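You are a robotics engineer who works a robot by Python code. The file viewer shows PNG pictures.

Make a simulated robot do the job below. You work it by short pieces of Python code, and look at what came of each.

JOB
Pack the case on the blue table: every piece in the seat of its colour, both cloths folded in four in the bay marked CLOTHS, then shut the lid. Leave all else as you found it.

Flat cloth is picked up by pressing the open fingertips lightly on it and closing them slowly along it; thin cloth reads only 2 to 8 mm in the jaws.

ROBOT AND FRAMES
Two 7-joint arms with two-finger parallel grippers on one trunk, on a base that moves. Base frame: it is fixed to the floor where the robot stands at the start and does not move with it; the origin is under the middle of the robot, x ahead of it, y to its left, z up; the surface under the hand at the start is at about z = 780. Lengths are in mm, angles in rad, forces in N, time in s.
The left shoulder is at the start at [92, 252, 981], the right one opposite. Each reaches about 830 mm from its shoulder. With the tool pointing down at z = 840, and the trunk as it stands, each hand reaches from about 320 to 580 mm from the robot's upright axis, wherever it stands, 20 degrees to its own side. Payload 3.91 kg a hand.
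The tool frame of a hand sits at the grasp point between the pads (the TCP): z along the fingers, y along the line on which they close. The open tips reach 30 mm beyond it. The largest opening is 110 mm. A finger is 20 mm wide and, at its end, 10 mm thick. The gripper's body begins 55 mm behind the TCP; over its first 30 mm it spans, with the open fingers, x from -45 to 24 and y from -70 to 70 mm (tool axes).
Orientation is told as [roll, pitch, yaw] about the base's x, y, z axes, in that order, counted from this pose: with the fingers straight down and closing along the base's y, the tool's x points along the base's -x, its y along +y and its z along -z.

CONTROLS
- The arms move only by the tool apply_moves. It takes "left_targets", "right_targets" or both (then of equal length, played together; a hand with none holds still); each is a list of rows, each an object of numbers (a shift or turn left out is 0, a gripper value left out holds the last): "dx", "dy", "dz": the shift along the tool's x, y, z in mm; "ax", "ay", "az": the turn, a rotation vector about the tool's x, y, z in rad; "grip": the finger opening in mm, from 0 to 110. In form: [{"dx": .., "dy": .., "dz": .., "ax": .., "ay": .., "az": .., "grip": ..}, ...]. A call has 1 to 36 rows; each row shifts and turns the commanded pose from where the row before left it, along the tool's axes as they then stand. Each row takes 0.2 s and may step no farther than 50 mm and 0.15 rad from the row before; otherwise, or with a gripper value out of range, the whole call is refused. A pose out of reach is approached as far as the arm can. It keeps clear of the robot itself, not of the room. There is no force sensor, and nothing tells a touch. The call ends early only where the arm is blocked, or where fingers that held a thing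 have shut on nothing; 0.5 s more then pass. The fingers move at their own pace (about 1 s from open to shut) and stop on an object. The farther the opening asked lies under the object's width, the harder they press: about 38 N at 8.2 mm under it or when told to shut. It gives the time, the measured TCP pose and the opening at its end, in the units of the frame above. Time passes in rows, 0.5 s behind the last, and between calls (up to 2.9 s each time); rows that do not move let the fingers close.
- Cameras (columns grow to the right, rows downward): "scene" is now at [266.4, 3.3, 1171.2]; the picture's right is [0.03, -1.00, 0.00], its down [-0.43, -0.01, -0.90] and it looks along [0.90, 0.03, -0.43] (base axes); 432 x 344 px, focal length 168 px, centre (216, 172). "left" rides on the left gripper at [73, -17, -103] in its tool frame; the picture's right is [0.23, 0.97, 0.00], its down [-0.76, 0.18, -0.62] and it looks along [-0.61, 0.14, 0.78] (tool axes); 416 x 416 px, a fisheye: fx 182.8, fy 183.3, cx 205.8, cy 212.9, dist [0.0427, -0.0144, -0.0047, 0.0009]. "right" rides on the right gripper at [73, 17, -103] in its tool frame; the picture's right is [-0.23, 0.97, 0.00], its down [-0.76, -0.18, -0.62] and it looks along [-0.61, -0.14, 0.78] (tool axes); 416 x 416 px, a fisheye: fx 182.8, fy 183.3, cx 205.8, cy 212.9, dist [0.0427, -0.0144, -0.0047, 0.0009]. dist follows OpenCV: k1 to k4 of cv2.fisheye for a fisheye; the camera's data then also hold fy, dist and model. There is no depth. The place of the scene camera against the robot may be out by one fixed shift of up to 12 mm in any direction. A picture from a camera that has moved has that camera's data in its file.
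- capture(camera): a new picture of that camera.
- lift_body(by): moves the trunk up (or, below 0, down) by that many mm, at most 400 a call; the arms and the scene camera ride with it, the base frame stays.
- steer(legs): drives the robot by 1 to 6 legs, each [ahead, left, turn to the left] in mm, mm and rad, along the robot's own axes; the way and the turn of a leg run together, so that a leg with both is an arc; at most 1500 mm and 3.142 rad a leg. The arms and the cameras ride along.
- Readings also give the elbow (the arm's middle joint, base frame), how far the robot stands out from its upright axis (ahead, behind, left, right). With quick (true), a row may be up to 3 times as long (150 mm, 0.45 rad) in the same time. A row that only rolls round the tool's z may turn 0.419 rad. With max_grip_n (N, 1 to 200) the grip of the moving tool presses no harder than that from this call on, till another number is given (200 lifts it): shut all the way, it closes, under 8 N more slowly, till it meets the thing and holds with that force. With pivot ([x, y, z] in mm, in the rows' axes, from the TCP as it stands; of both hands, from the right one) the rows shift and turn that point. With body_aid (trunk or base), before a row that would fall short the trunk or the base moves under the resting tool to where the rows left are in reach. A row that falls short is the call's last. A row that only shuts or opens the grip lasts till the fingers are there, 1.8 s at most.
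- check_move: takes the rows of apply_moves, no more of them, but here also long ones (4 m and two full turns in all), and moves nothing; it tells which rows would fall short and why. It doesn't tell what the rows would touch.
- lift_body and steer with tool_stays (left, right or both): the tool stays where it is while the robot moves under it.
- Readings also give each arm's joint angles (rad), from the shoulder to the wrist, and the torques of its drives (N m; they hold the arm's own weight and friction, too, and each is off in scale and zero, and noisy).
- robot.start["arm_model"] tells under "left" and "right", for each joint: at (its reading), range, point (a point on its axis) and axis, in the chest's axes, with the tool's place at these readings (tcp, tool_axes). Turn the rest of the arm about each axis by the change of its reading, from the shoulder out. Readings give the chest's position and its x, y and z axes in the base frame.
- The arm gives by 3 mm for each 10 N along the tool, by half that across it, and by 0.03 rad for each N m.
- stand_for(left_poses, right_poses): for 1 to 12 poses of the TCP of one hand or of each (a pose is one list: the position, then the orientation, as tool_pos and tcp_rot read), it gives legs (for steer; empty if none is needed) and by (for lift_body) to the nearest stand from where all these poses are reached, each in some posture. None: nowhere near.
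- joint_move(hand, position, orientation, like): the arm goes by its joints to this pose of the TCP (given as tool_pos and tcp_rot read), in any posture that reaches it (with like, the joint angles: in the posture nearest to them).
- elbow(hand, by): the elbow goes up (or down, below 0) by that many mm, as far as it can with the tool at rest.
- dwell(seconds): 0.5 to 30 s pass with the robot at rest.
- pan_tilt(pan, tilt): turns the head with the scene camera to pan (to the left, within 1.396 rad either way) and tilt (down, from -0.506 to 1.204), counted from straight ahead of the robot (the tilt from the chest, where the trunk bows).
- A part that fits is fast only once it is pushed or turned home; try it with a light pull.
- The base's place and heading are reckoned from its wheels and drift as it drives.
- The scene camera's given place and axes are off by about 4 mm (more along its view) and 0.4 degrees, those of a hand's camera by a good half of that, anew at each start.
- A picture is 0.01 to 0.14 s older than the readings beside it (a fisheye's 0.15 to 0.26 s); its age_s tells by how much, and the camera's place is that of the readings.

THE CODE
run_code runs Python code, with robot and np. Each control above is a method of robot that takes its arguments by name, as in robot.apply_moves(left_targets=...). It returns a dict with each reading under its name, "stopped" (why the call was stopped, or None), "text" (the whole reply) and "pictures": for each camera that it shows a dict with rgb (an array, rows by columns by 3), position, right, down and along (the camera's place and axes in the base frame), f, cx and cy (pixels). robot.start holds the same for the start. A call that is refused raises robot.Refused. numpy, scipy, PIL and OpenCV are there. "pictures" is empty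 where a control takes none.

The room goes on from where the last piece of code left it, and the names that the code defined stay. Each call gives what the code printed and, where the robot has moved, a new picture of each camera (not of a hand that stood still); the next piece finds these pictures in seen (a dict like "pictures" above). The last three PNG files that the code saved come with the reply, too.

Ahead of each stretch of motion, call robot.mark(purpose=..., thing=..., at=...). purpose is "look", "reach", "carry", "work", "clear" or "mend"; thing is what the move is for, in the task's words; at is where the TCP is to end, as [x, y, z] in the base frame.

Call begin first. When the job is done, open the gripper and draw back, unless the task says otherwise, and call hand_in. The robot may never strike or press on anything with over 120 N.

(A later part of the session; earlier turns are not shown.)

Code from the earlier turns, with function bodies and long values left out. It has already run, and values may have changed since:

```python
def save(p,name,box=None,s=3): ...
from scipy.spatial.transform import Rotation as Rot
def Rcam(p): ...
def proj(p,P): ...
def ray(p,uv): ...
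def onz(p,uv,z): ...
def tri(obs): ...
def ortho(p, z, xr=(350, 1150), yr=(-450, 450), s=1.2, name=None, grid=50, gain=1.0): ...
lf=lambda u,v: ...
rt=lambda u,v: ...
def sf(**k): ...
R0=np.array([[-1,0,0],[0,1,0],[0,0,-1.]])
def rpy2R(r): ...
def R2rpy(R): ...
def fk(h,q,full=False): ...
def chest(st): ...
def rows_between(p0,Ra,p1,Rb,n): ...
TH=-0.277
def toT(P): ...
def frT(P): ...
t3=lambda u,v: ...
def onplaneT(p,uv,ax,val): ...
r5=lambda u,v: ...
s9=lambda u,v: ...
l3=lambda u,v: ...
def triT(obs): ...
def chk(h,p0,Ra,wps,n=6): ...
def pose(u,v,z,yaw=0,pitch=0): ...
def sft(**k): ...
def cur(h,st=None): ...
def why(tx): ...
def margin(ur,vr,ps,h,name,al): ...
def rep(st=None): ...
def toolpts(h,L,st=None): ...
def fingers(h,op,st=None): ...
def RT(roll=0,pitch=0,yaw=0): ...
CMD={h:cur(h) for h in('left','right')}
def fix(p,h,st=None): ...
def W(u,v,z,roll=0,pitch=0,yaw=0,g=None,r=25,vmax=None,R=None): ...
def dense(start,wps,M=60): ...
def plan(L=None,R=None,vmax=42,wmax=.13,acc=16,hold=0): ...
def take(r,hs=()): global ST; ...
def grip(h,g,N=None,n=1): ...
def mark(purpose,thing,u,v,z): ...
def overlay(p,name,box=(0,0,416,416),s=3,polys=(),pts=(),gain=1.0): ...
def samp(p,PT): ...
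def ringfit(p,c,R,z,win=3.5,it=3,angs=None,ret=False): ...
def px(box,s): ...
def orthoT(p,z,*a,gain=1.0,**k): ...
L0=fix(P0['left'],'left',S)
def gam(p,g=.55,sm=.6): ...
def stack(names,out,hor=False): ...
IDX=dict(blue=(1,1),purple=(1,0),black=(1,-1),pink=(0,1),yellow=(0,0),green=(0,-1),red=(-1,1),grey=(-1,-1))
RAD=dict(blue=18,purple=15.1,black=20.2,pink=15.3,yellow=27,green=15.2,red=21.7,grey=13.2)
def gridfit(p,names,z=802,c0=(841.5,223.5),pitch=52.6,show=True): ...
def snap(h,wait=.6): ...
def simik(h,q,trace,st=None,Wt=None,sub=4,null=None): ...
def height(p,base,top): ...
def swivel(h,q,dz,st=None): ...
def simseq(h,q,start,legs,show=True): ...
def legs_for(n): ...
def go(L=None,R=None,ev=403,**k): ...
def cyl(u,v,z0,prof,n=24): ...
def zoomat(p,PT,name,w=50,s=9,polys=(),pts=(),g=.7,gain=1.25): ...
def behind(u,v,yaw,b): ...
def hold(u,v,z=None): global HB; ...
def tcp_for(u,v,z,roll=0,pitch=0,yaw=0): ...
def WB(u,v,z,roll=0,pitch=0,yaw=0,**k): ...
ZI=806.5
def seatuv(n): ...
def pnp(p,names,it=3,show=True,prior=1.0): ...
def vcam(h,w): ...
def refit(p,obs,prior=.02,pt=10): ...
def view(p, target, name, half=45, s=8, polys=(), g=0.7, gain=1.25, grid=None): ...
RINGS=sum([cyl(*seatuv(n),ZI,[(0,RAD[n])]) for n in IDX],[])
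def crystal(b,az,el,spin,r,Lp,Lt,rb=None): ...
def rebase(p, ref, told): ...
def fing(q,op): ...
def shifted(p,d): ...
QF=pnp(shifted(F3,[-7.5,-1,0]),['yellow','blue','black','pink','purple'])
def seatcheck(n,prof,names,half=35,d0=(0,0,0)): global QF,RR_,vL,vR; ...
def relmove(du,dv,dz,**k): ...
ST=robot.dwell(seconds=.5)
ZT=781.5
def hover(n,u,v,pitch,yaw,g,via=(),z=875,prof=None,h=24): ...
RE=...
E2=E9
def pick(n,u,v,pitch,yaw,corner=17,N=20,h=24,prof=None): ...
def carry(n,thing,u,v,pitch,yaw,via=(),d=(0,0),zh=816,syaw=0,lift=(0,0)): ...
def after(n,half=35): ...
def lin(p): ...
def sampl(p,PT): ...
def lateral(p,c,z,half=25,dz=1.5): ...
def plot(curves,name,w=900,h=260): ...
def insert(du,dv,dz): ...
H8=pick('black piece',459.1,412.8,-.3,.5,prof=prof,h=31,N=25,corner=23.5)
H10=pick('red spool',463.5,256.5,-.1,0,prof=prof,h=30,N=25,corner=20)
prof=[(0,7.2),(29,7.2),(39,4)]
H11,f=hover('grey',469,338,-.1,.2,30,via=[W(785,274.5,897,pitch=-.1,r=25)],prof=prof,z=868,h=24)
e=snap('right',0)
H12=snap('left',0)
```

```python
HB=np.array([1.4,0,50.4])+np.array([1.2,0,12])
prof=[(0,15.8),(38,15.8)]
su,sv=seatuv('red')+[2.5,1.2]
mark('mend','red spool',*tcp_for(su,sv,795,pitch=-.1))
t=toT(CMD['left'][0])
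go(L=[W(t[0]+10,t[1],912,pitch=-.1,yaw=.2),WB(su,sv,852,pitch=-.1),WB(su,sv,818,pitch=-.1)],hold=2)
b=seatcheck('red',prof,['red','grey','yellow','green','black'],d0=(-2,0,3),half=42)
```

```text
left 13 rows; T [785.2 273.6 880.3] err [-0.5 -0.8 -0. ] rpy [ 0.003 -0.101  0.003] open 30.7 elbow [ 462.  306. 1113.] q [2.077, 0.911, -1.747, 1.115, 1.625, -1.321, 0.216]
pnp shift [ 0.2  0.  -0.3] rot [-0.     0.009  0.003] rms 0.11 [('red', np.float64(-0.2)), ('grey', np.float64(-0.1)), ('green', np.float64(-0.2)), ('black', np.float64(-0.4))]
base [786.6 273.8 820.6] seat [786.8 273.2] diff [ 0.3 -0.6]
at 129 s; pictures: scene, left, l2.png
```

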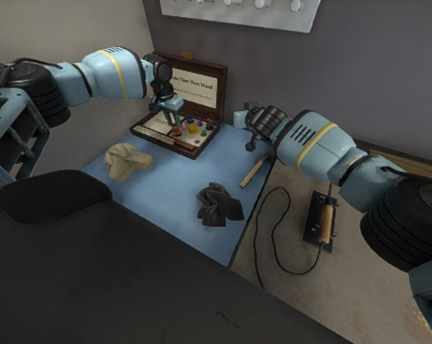

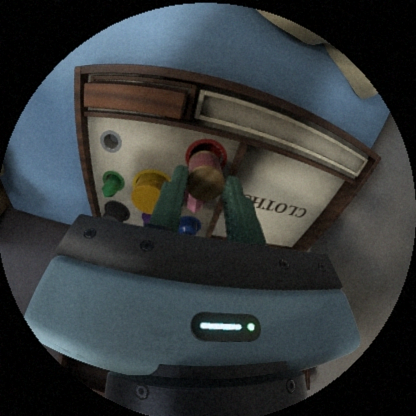

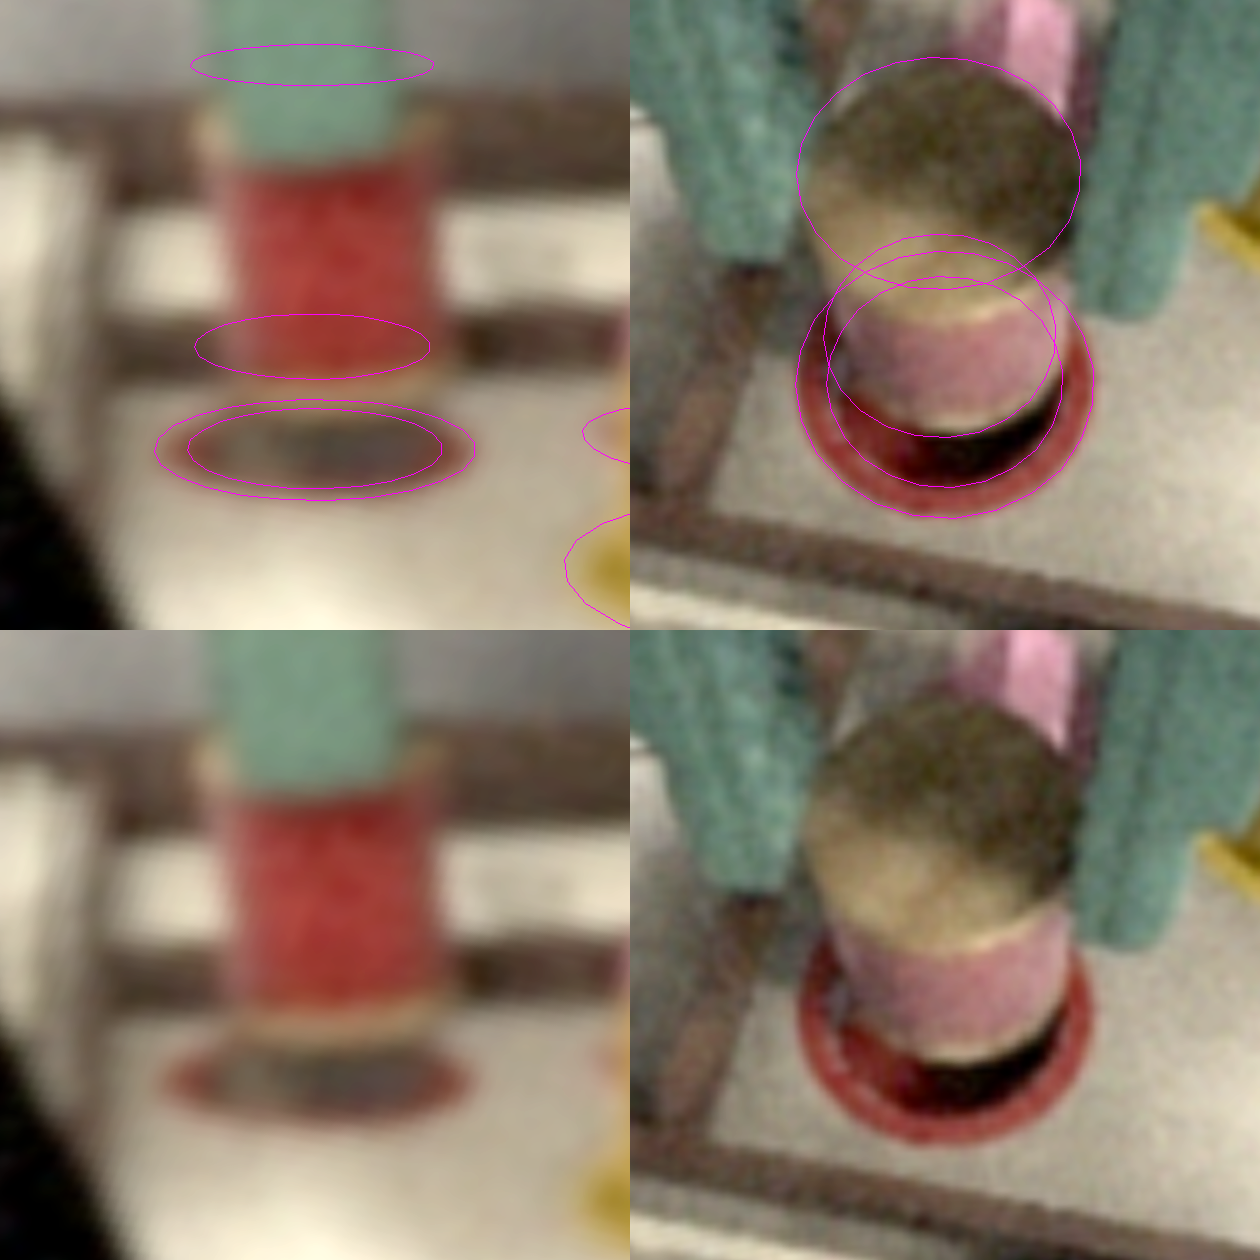

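```python
HB=(frT([789.6,272.5,815.2])-QF['tcp'])@QF['R']; off=toT(CMD['left'][0]+CMD['left'][1]@HB)-np.array([789.6,272.5,815.2]); print(HB,off)
su,sv=seatuv('red')
go(L=[WB(su+off[0],sv+off[1],808+off[2],pitch=-.05)],acc=4,hold=2)
b=seatcheck('red',prof,['red','grey','yellow','green','black'],d0=(-2,0,3),half=36)
```

```text
[ 0.094 -1.308 68.091] [ 2.812  0.542 -2.613]
left 5 rows; T [785.6 274.1 873.5] err [-0.8 -0.9  0.1] rpy [-0.002 -0.049  0.005] open 30.7 elbow [ 472.  296. 1109.] q [2.061, 0.869, -1.745, 1.038, 1.651, -1.363, 0.176]
pnp shift [ 0.5  0.2 -0.3] rot [0.001 0.007 0.006] rms 0.11 [('red', np.float64(-0.1)), ('grey', np.float64(-0.1)), ('green', np.float64(-0.1)), ('black', np.float64(-0.5))]
base [786.8 272.9 808.2] seat [786.8 273.2] diff [0.  0.2]
at 130 s; pictures: scene, left, l2.png
```

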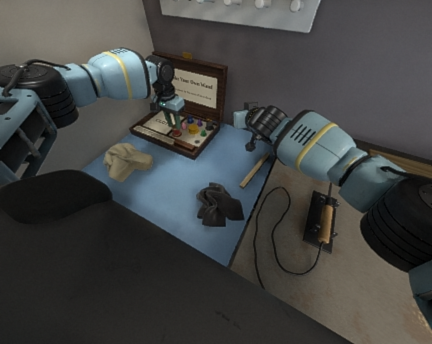

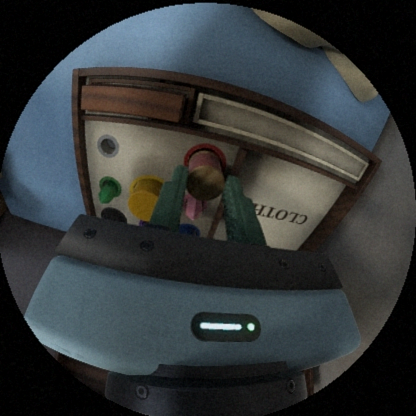

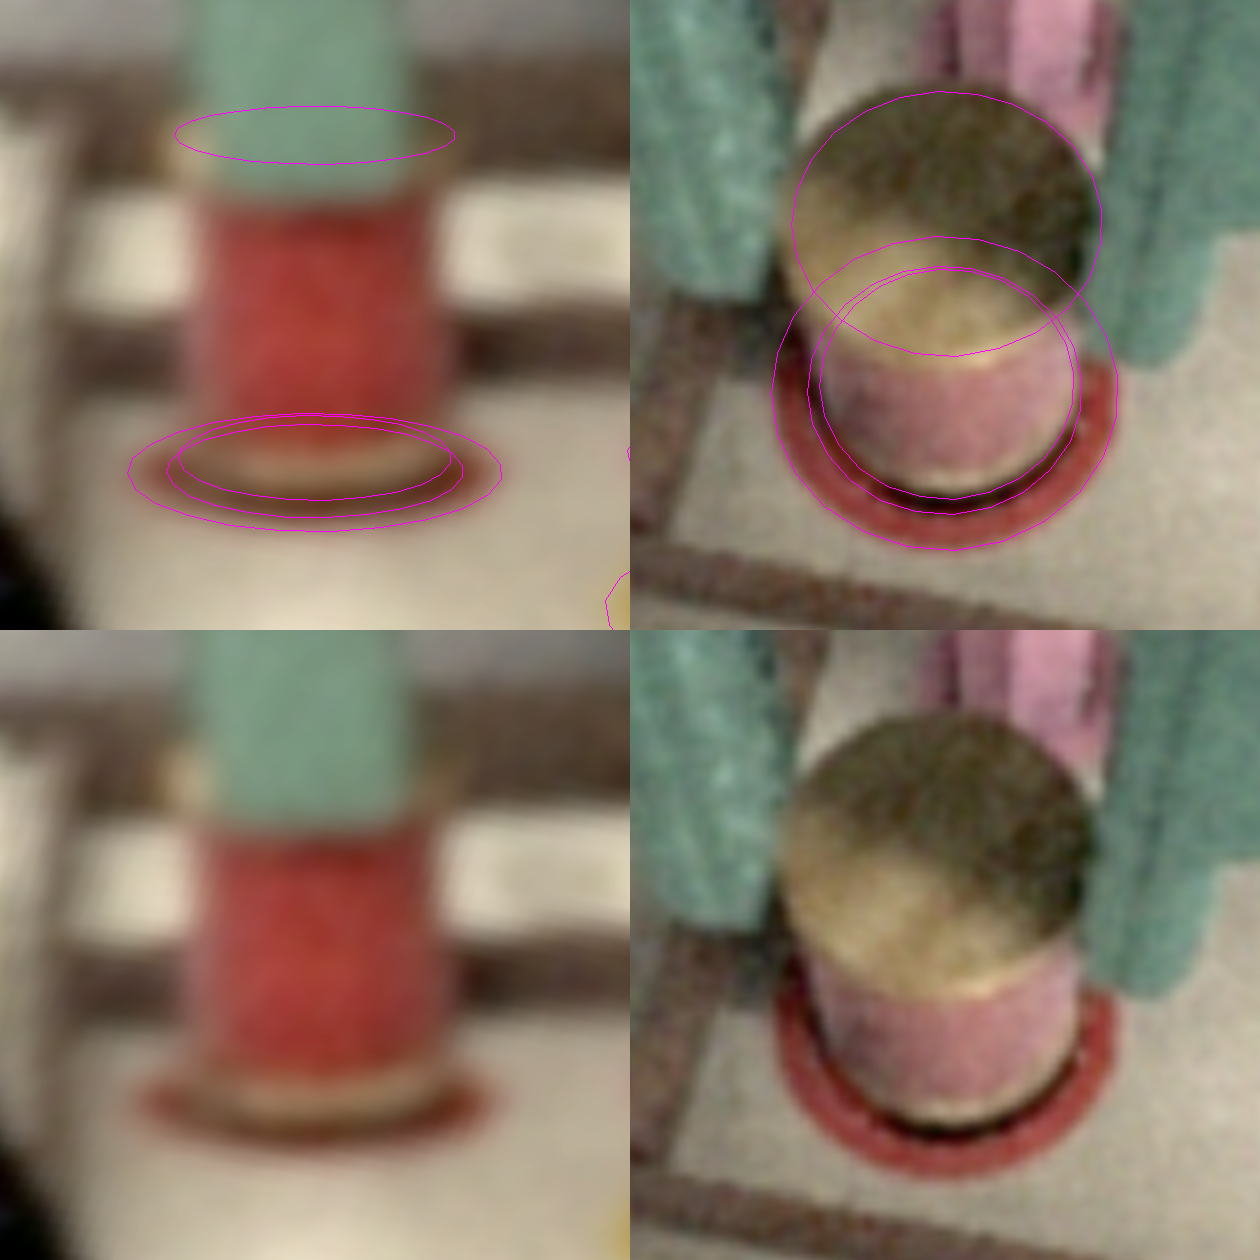

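```python
insert(0,.3,13.5)
mark('clear','red spool',780,274,905)
grip('left',42)
mark('mend','grey tip',427,346,812)
t=toT(CMD['left'][0])
wps=[W(t[0],t[1],915,pitch=-.05,r=25),W(680,300,915,pitch=-.25,r=40),W(470,343,885,pitch=-.7,yaw=-.166,g=32,r=40),W(426.7,346.3,838,pitch=-.75,yaw=-.166)]
go(L=wps,hold=2,dry=True)
```

```text
left 3 rows; T [785.6 274.  859.6] err [-0.7 -1.3 -0.3] rpy [-0.002 -0.051  0.005] open 30.7 elbow [ 473.  296. 1102.] q [2.033, 0.864, -1.742, 1.028, 1.646, -1.34, 0.173]
open [41.6] None
left elbow maxv 397.0 minz 1089.0 end [  16.  316. 1089.] margin 0.2 j 2 [ 2.13  2.37 -2.08  2.21  1.58 -0.52 -0.48]
15 rows; every row is in reach
at 132 s; pictures: scene, left
```

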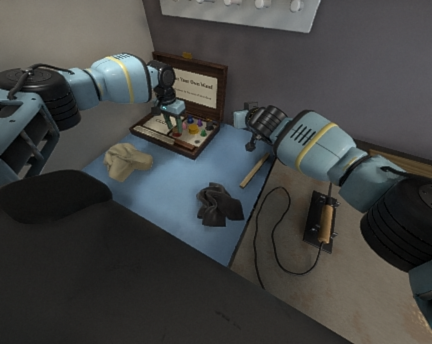

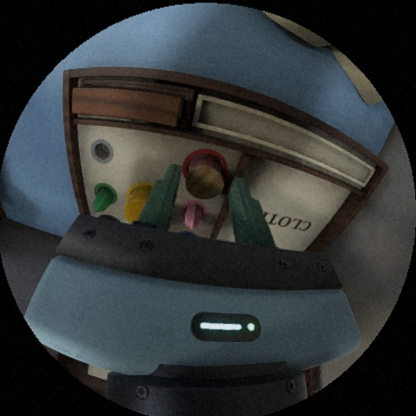

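```python
go(L=wps,hold=2)
H13=snap('left',0)
def lying(b,az,prof,n=16):
    a=np.array([np.cos(az),np.sin(az),0]); e1=np.array([-np.sin(az),np.cos(az),0]); th=np.linspace(0,2*np.pi,n+1)
    return [frT(np.array(b)+s*a+r*(np.cos(th)[:,None]*e1+np.sin(th)[:,None]*np.array([0,0,1.]))) for s,r in prof]
gl=lying([464,340,788.7],np.radians(170.5),[(0,7.2),(31,7.2),(39.5,4.5)])
view(H13,[445,343,795],'l.png',half=40,s=10,polys=gl+fing(H13,32)+[frT(np.array([[410,300,781.5],[410,400,781.5]]))])
e=snap('right',0); view(rebase(e,RE,E2),[830,220,820],'r.png',half=80,s=5,polys=RINGS)
```

```text
left 15 rows; T [426.2 344.8 837.8] err [-0.5 -1.5 -0.2] rpy [ 0.005 -0.748 -0.168] open 31.7 elbow [  17.  318. 1093.] q [2.11, 2.365, -2.075, 2.222, 1.571, -0.504, -0.463]
at 135 s; pictures: scene, left, l.png, r.png
```

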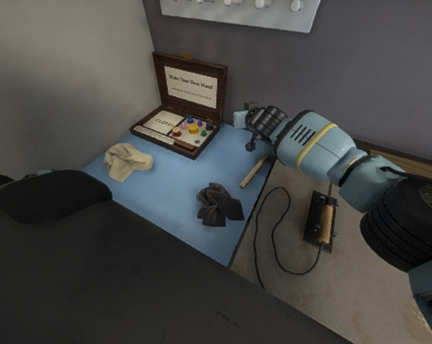

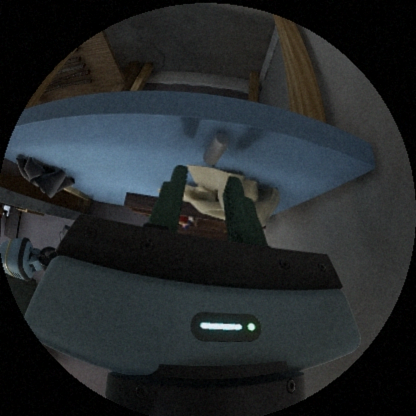

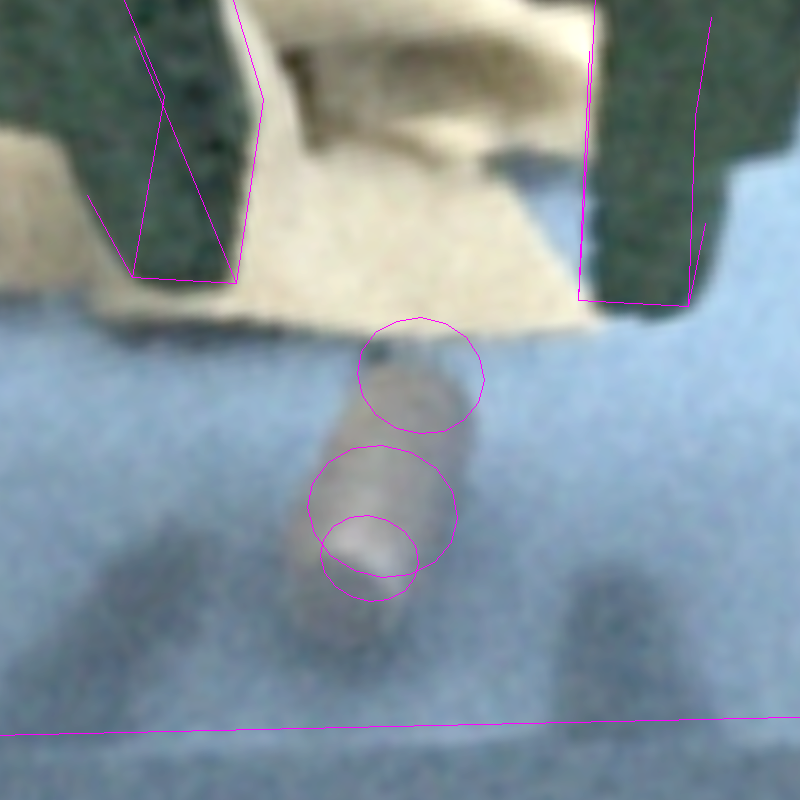

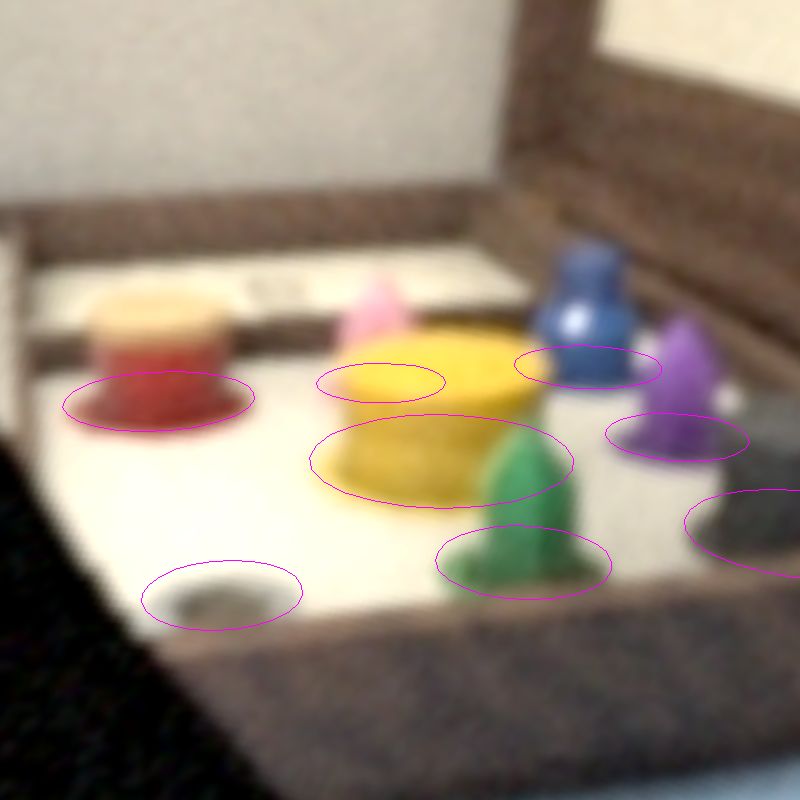

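```python
go(L=[W(426,349.5,810,pitch=-.75,yaw=-.166)],acc=6,hold=2)
H14=snap('left',0)
gl=lying([463,342,784.5],np.radians(170.5),[(0,7.2),(31,7.2),(39.5,4.5)])
view(H13,[445,345,790],'a.png',half=35,s=9,polys=gl+fing(H13,32)); view(H14,[445,345,790],'b.png',half=35,s=9,polys=gl+fing(H14,32)+[frT(np.array([[414,300,777.3],[414,400,777.3]]))]); stack(['a.png','b.png'],'l.png',True); print(ST['left_joint torques'])
```

```text
left 6 rows; T [425.6 348.2 809.9] err [-0.4 -1.3 -0.1] rpy [ 0.005 -0.747 -0.17 ] open 31.7 elbow [  31.  330. 1099.] q [2.072, 2.302, -2.159, 2.164, 1.59, -0.384, -0.508]
[-6.82, 1.56, 6.4, 4.74, -0.08, 0.45, 0.28]
at 136 s; pictures: scene, left, l.png
```

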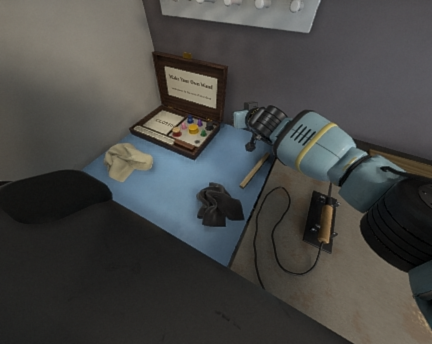

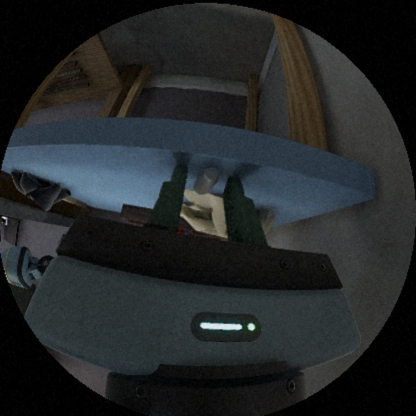

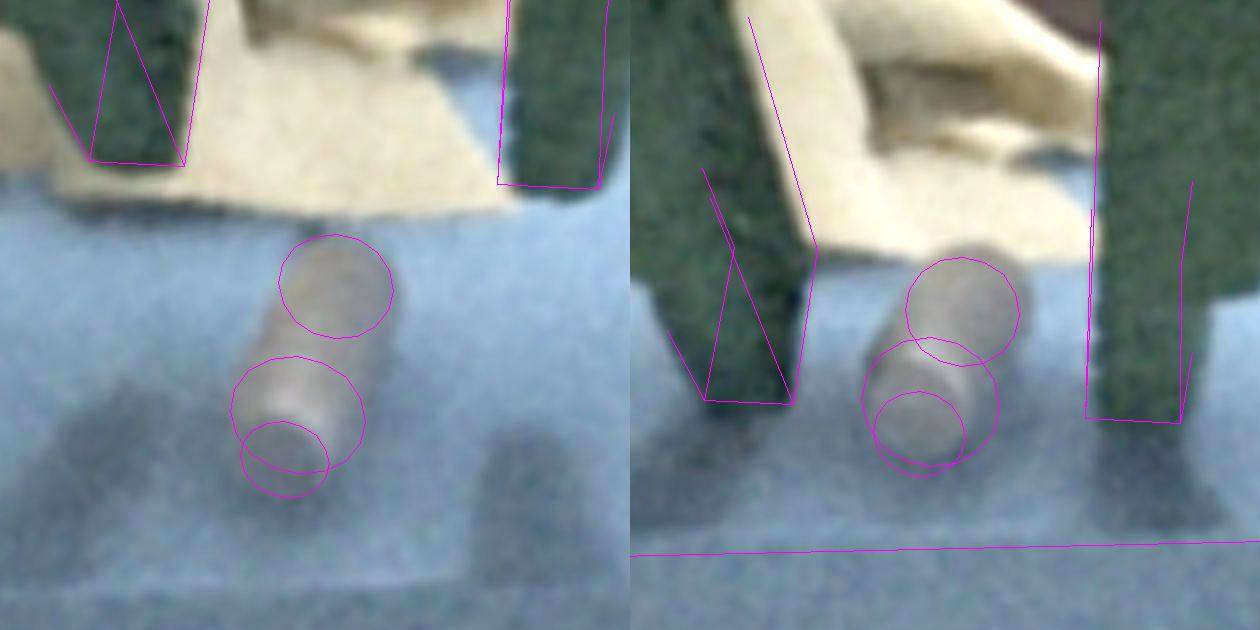

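```python
grip('left',0,N=25)
H15=snap('left',0)
t,R=cur('left'); f_=np.array([np.cos(-.166),np.sin(-.166)]); HB=(frT([463,342,786.5])-t)@R; HB[1]=0; AX=frT([-f_[0],-f_[1],0])@R; print(HB,AX)
Rf=RT(0,np.pi/2-.747,-np.pi); print(toT(Rf@AX))
su,sv=seatuv('grey'); tf=toT(frT([su+4,sv+1,819])-Rf@HB); print(tf)
Rm=RT(0,-.78,-.05)@Rot.from_rotvec([0,0,np.pi/2]).as_matrix()
wps=[W(440,346,880,pitch=-.75,yaw=-.166,r=25),W(620,260,915,R=Rm,r=80),W(tf[0],tf[1],895,R=Rf,r=15),W(*tf,R=Rf)]
go(L=wps,dry=True,hold=2,wmax=.148)
Rm2=RT(0,-.78,-.05)@Rot.from_rotvec([0,0,-np.pi/2]).as_matrix()
wps2=[wps[0],W(620,260,915,R=Rm2,r=80)]+wps[2:]
go(L=wps2,dry=True,hold=2,wmax=.148)
view(H15,[445,345,790],'l.png',half=35,s=9,polys=fing(H15,15))
```

```text
open [13.8] None
[-11.902   0.     43.051] [ 0.734 -0.001 -0.679]
[-0.     0.001  1.   ]
[767.349 169.85  856.983]
left elbow maxv 398.0 minz 1091.0 end [ 401.  351. 1091.] margin 0.2 j 4 [ 1.96  1.13 -1.84  1.87  0.59 -0.77 -1.89]
27 rows; every row is in reach
left elbow maxv 397.0 minz 822.0 end [367. 147. 822.] margin 0.0 j 7 [ 0.83  0.24  0.14  1.86  0.28 -1.4   3.  ]
29 rows; left hand would fall short: row 21, 22, 23, 24 (row 21: joint 2, 5 at its end (1 is at the shoulder); short by 7.0 mm and 0.052 rad; another posture of the arm reaches the last pose; with body_aid the robot looks for a place from which the rows are in reach)
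at 137 s; pictures: scene, left, l.png
```

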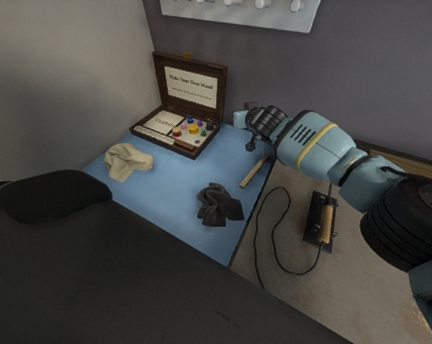

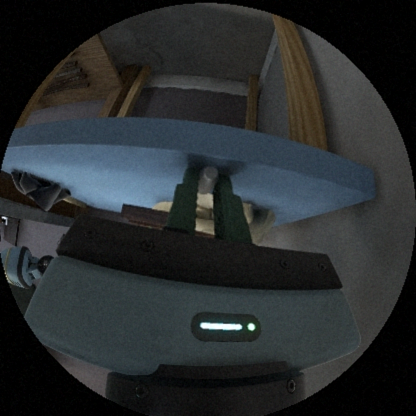

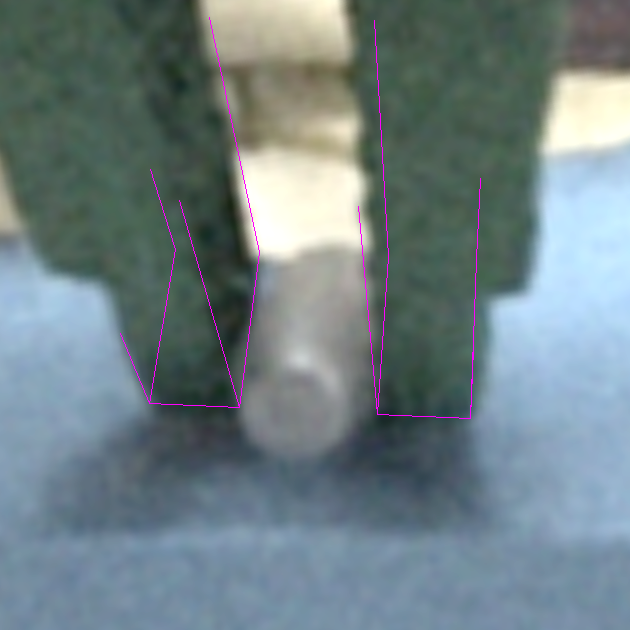

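```python
mark('mend','grey tip',767,170,836)
go(L=wps,hold=2,wmax=.148)
F5=snap('left',0); E10=snap('right',0); RR_=rebase(E10,RE,E2)
orthoT(gam(F5,.7),ZI,(740,880),(130,270),4.5,'b.png',gain=1.2,grid=10,marks=[(*seatuv(n),RAD[n]) for n in IDX])
view(RR_,[787,169,825],'a.png',half=35,s=9,polys=RINGS); stack(['a.png','b.png'],'l.png',True)
```

```text
left 27 rows; T [766.7 169.4 856.3] err [-0.7 -0.4 -0.7] rpy [-0.002  0.829  3.143] open 13.8 elbow [ 401.  351. 1091.] q [1.965, 1.129, -1.848, 1.869, 0.569, -0.77, -1.873]
at 143 s; pictures: scene, left, l.png
```

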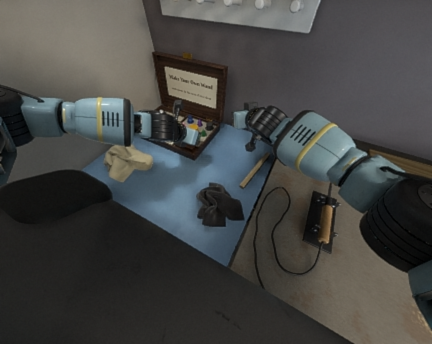

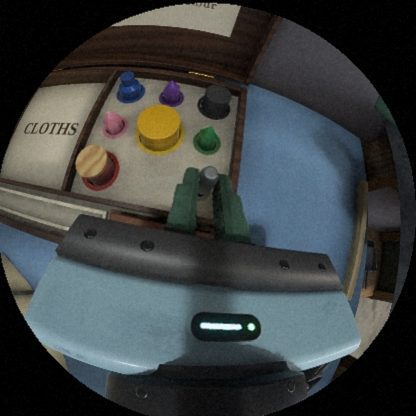

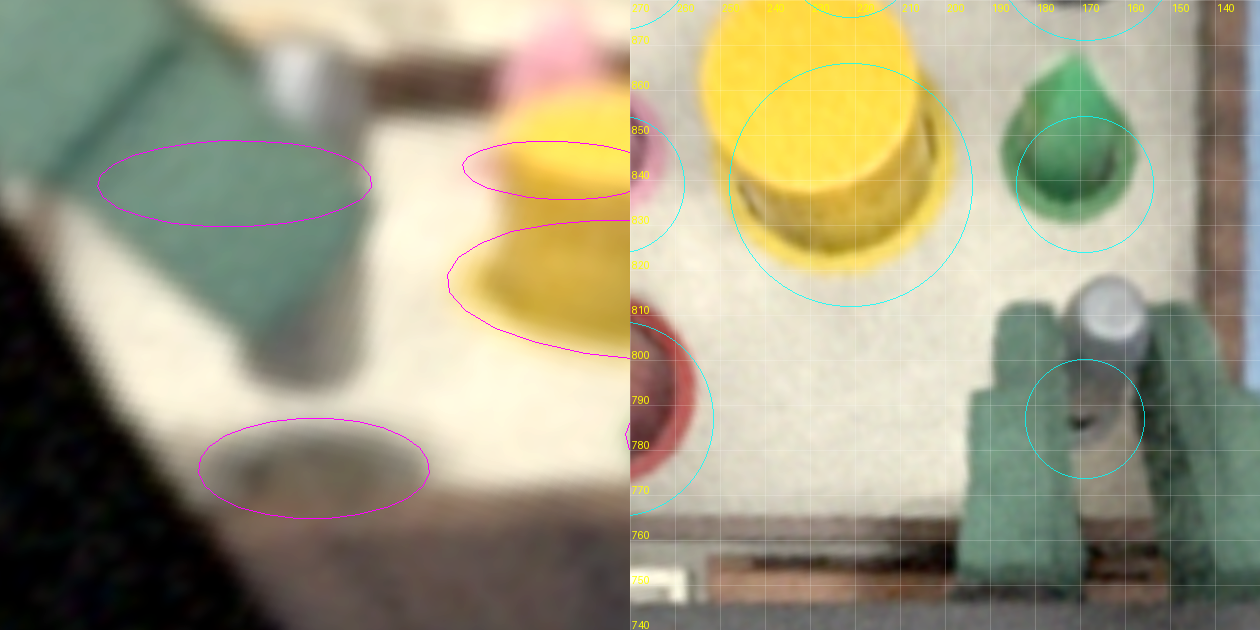

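```python
QF=pnp(shifted(F5,[-7,-3.3,0]),['red','yellow','green','pink','black','purple','blue'])
b=toT(QF['tcp']+QF['R']@HB); print('base',b.round(1),'cam',toT(QF['position']).round(1))
prof=[(0,7.2),(31,7.2),(39.5,5)]
pl=cyl(b[0],b[1],b[2],prof)+cyl(*seatuv('grey'),ZI,[(0,13.2),(0,8.7)])
vR=view(RR_,[787,169,832],'a.png',half=35,s=9,polys=pl+RINGS); vL=view(QF,[787,169,832],'b.png',half=35,s=9,polys=pl+RINGS); stack(['a.png','b.png'],'l.png',True)
s,Y,r_=lateral(RR_,seatuv('grey'),822,20,1); s2,Y2_,_=lateral(RR_,seatuv('grey')+[0,3],ZI,20,.5); plot([('piece',s,Y),('ring',s2,Y2_)],'l3.png'); print(r_)
```

```text
pnp shift [ 1.5 -0.3  0.3] rot [-0.003  0.016  0.004] rms 0.2 [('red', np.float64(-0.1)), ('yellow', np.float64(-0.3)), ('green', np.float64(-0.1)), ('pink', np.float64(-0.1)), ('black', np.float64(-0.2)), ('purple', np.float64(-0.1)), ('blue', np.float64(0.1))]
base [784.3 165.9 818.3] cam [736.  182.7 980. ]
[ 0.993 -0.12   0.   ]
at 143 s; pictures: l.png, l3.png
```

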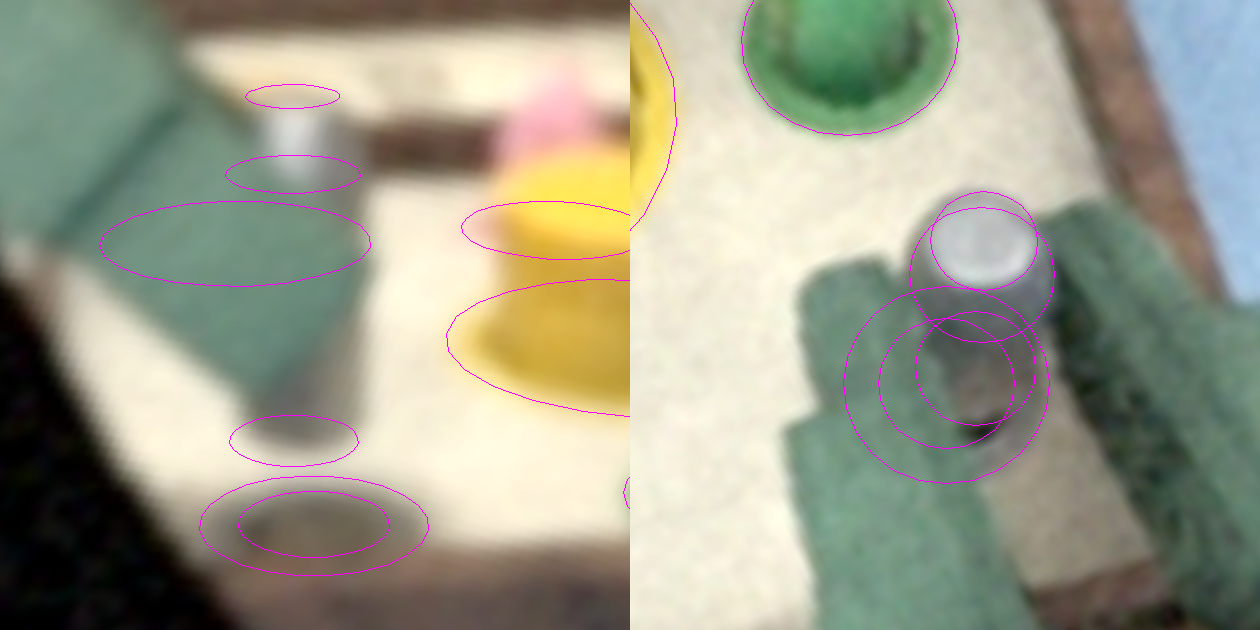

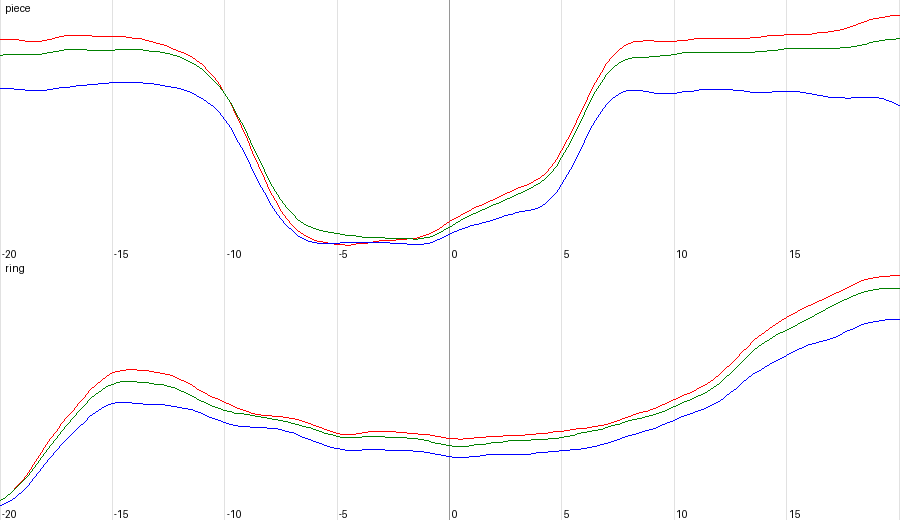

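```python
go(L=[relmove(2.3,2.9,-10)],acc=4,hold=2)
F6=snap('left',0); RR_=rebase(snap('right',0),RE,E2)
QF=pnp(shifted(F6,[-5.5,-3.6,0]),['red','yellow','green','pink','black','purple','blue'])
b=toT(QF['tcp']+QF['R']@HB); print('base',b.round(1))
pl=cyl(b[0],b[1],b[2],prof)+cyl(*seatuv('grey'),ZI,[(0,13.2),(0,8.7)])
vR=view(RR_,[787,169,822],'a.png',half=28,s=11,polys=pl); vL=view(QF,[787,169,822],'b.png',half=28,s=11,polys=pl); stack(['a.png','b.png'],'l.png',True)
```

```text
left 5 rows; T [769.4 171.6 847. ] err [-0.3 -1.1  0. ] rpy [0.    0.827 3.143] open 13.8 elbow [ 403.  349. 1088.] q [1.944, 1.121, -1.85, 1.843, 0.553, -0.75, -1.862]
pnp shift [-1.   0.1 -0.3] rot [-0.     0.014  0.003] rms 0.2 [('red', np.float64(-0.0)), ('yellow', np.float64(-0.0)), ('green', np.float64(-0.1)), ('pink', np.float64(-0.1)), ('black', np.float64(-0.2)), ('purple', np.float64(-0.1)), ('blue', np.float64(0.0))]
base [786.  168.2 808.4]
at 144 s; pictures: scene, left, l.png
```

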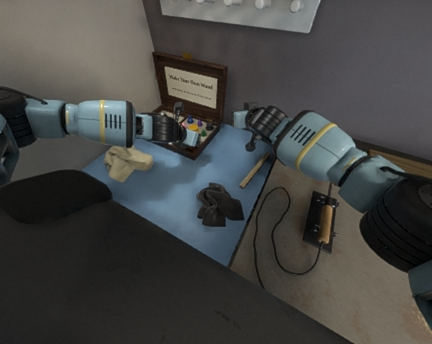

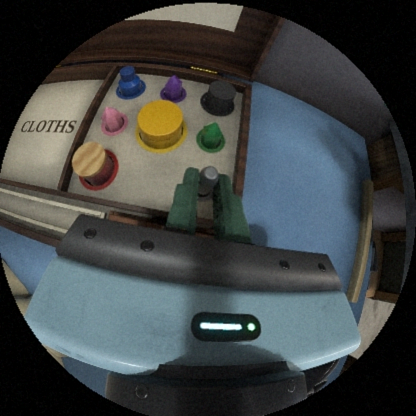

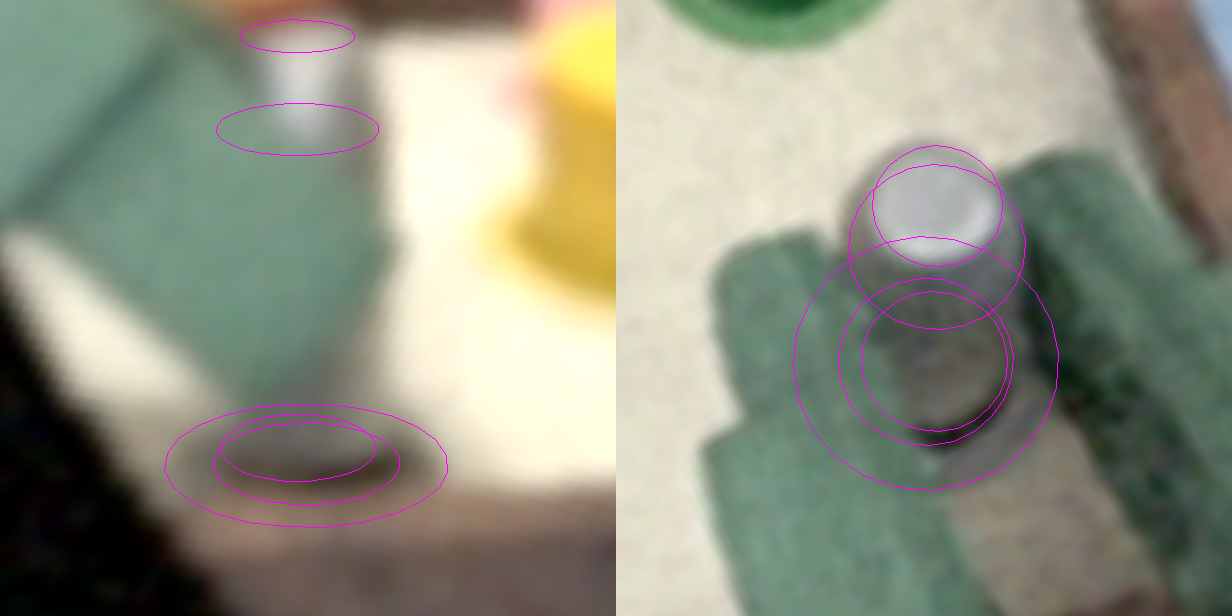

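```python
insert(.6,.6,11)
mark('clear','grey tip',755,172,905)
grip('left',24)
t=toT(CMD['left'][0])
go(L=[W(t[0]-6,t[1],900,R=CMD['left'][1])],hold=1)
F7=snap('left',0); RR_=rebase(snap('right',0),RE,E2)
view(RR_,[830,220,820],'r.png',half=85,s=5,polys=RINGS)
orthoT(gam(F7,.7),ZI,(700,940),(120,330),4,'l.png',gain=1.1,grid=0)
orthoT(gam(F7,.7),880,(560,940),(-220,0),2.5,'a.png',gain=1.1,grid=20); orthoT(gam(F7,.7),796,(560,940),(-220,0),2.5,'b.png',gain=1.1,grid=20); stack(['a.png','b.png'],'l2.png',True)
```

```text
left 3 rows; T [770.1 172.9 835.8] err [-0.2 -0.5 -0.2] rpy [0.    0.827 3.143] open 13.8 elbow [ 406.  347. 1083.] q [1.918, 1.11, -1.848, 1.824, 0.524, -0.735, -1.843]
open [23.7] None
left 5 rows; T [764.  172.4 899.7] err [-0.3 -1.  -0.3] rpy [0.    0.827 3.143] open 23.7 elbow [ 390.  358. 1106.] q [2.044, 1.173, -1.813, 1.922, 0.696, -0.829, -1.976]
at 147 s; pictures: scene, left, r.png, l.png, l2.png
```

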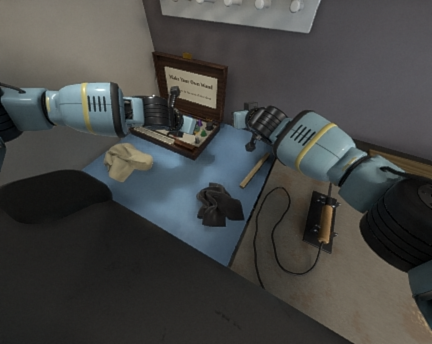

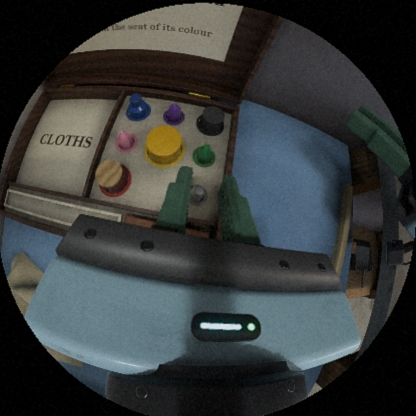

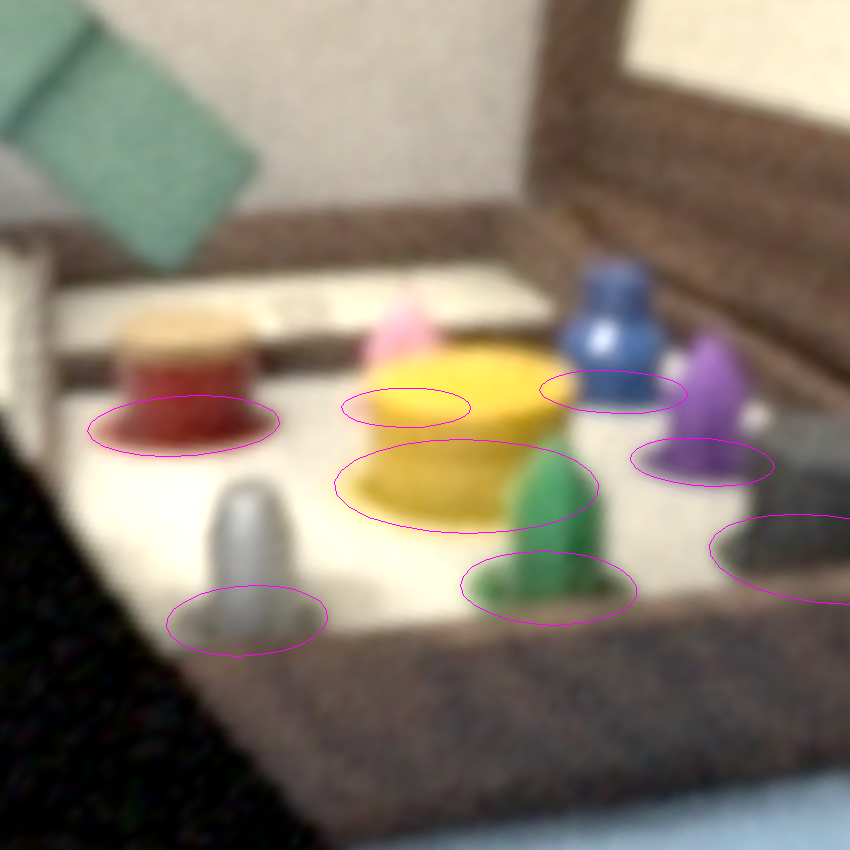

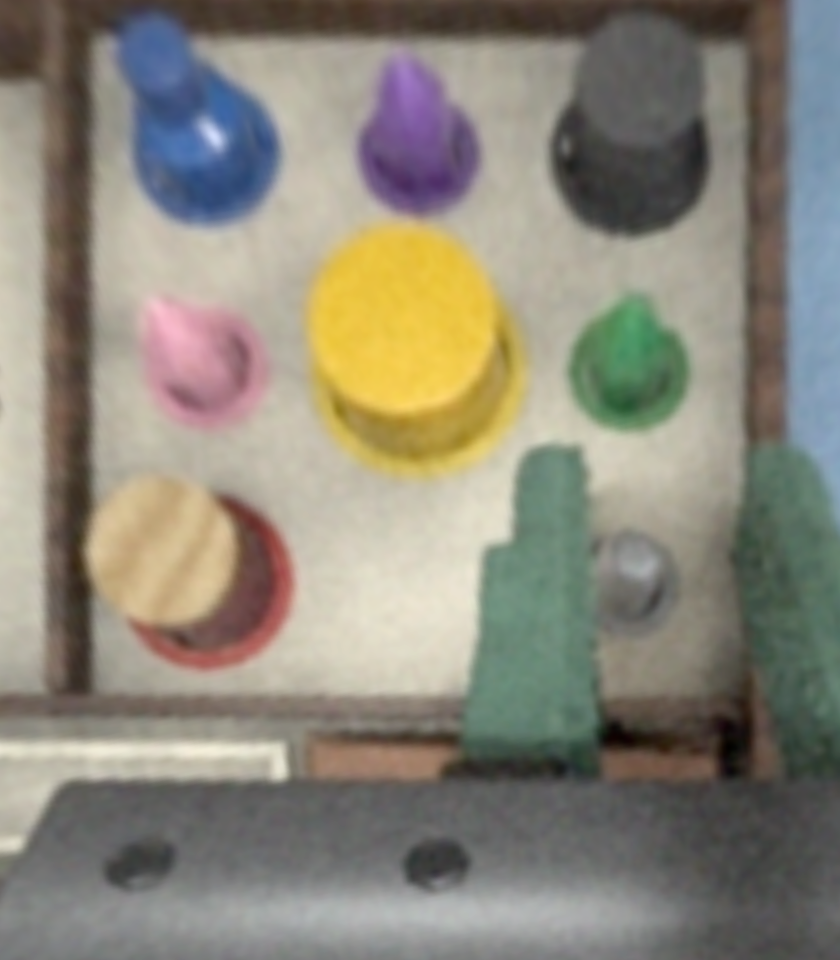

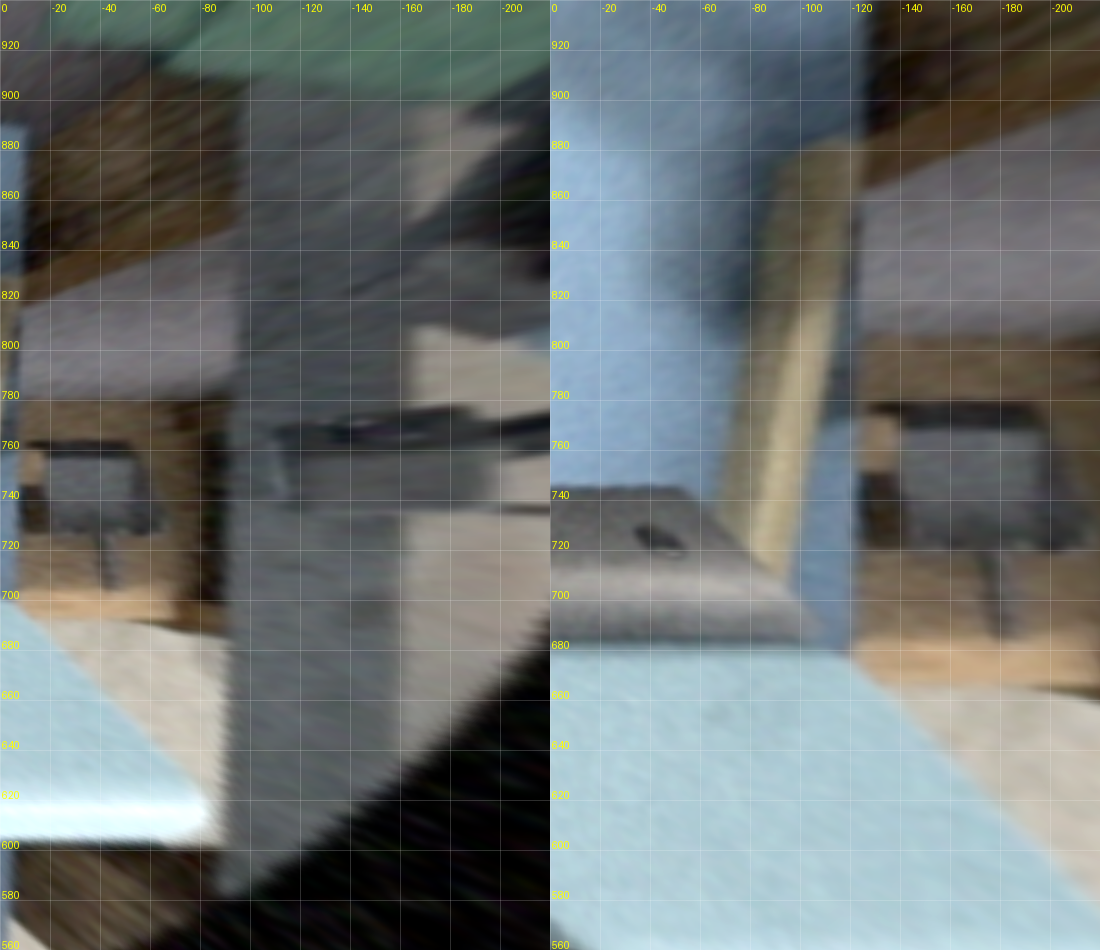

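```python
def RW(yaw,roll,pitch): return Rot.from_euler('ZXY',[yaw+TH,roll,pitch]).as_matrix()@R0
Rw=RW(-.16,-.15,-.3)
def tcp_tip(u,v,z,R): return toT(frT([u,v,z])-R@np.array([0,0,27.]))
tw=tcp_tip(689,-80,792,Rw); print(tw)
Rm=RT(0,-.6,-.05)@Rot.from_rotvec([0,0,np.pi/2]).as_matrix()
Lw=[W(700,150,925,R=Rm,g=36,r=40),W(670,40,925,R=RW(-.16,-.05,-.35),r=50),W(tw[0],tw[1]+6,885,R=Rw)]
Rr=[W(720,-130,1030,pitch=-.7,yaw=.6,r=80),W(560,-240,1040,pitch=-.25,yaw=.5,r=40),W(500,-250,1030,pitch=-.1,yaw=.5,g=50)]
go(L=Lw,R=Rr,dry=True,hold=2,wmax=.148);
```

```text
[681.737 -74.923 817.504]
left elbow maxv 364.0 minz 1055.0 end [ 504.  248. 1055.] margin 0.41 j 4 [ 1.83  0.68 -1.44  1.93  1.19 -1.35  1.12]
right elbow maxv -351.0 minz 1066.0 end [ 523. -565. 1210.] margin 0.21 j 2 [ 2.36  0.46 -1.49  2.26 -1.33  1.54 -1.85]
28 rows; every row is in reach
at 147 s; pictures: scene
```

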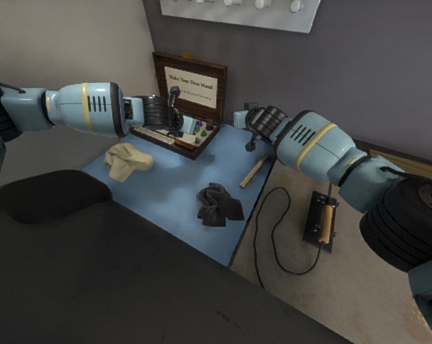

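```python
mark('reach','pale wand',*tw)
go(L=Lw,R=Rr,hold=2,wmax=.148)
W1=snap('left',0); WR=snap('right',0)
orthoT(gam(W1,.7),796,(640,900),(-170,-30),3.6,'a.png',gain=1.2,grid=10); orthoT(gam(W1,.7),885,(580,840),(-200,-60),3.6,'b.png',gain=1.2,grid=10); stack(['a.png','b.png'],'l.png',True)
orthoT(gam(W1,.55),800,(480,690),(-150,70),4.5,'l2.png',gain=1.4,grid=20); print(toT(W1['position']))
```

```text
left 28 rows; T [681.9 -69.3 884.2] err [ 0.2 -0.3 -0.8] rpy [-0.156 -0.3   -0.116] open 35.8 elbow [ 504.  248. 1057.] q [1.845, 0.684, -1.454, 1.937, 1.194, -1.34, 1.129]
right 28 rows; T [ 500.2 -251.5 1030.5] err [ 0.2 -1.5  0.5] rpy [-0.002 -0.103  0.501] open 50.6 elbow [ 524. -566. 1208.] q [2.363, 0.468, -1.48, 2.257, -1.325, 1.548, -1.847]
[582.435 -58.254 962.473]
at 152 s; pictures: scene, right, left, l.png, l2.png
```

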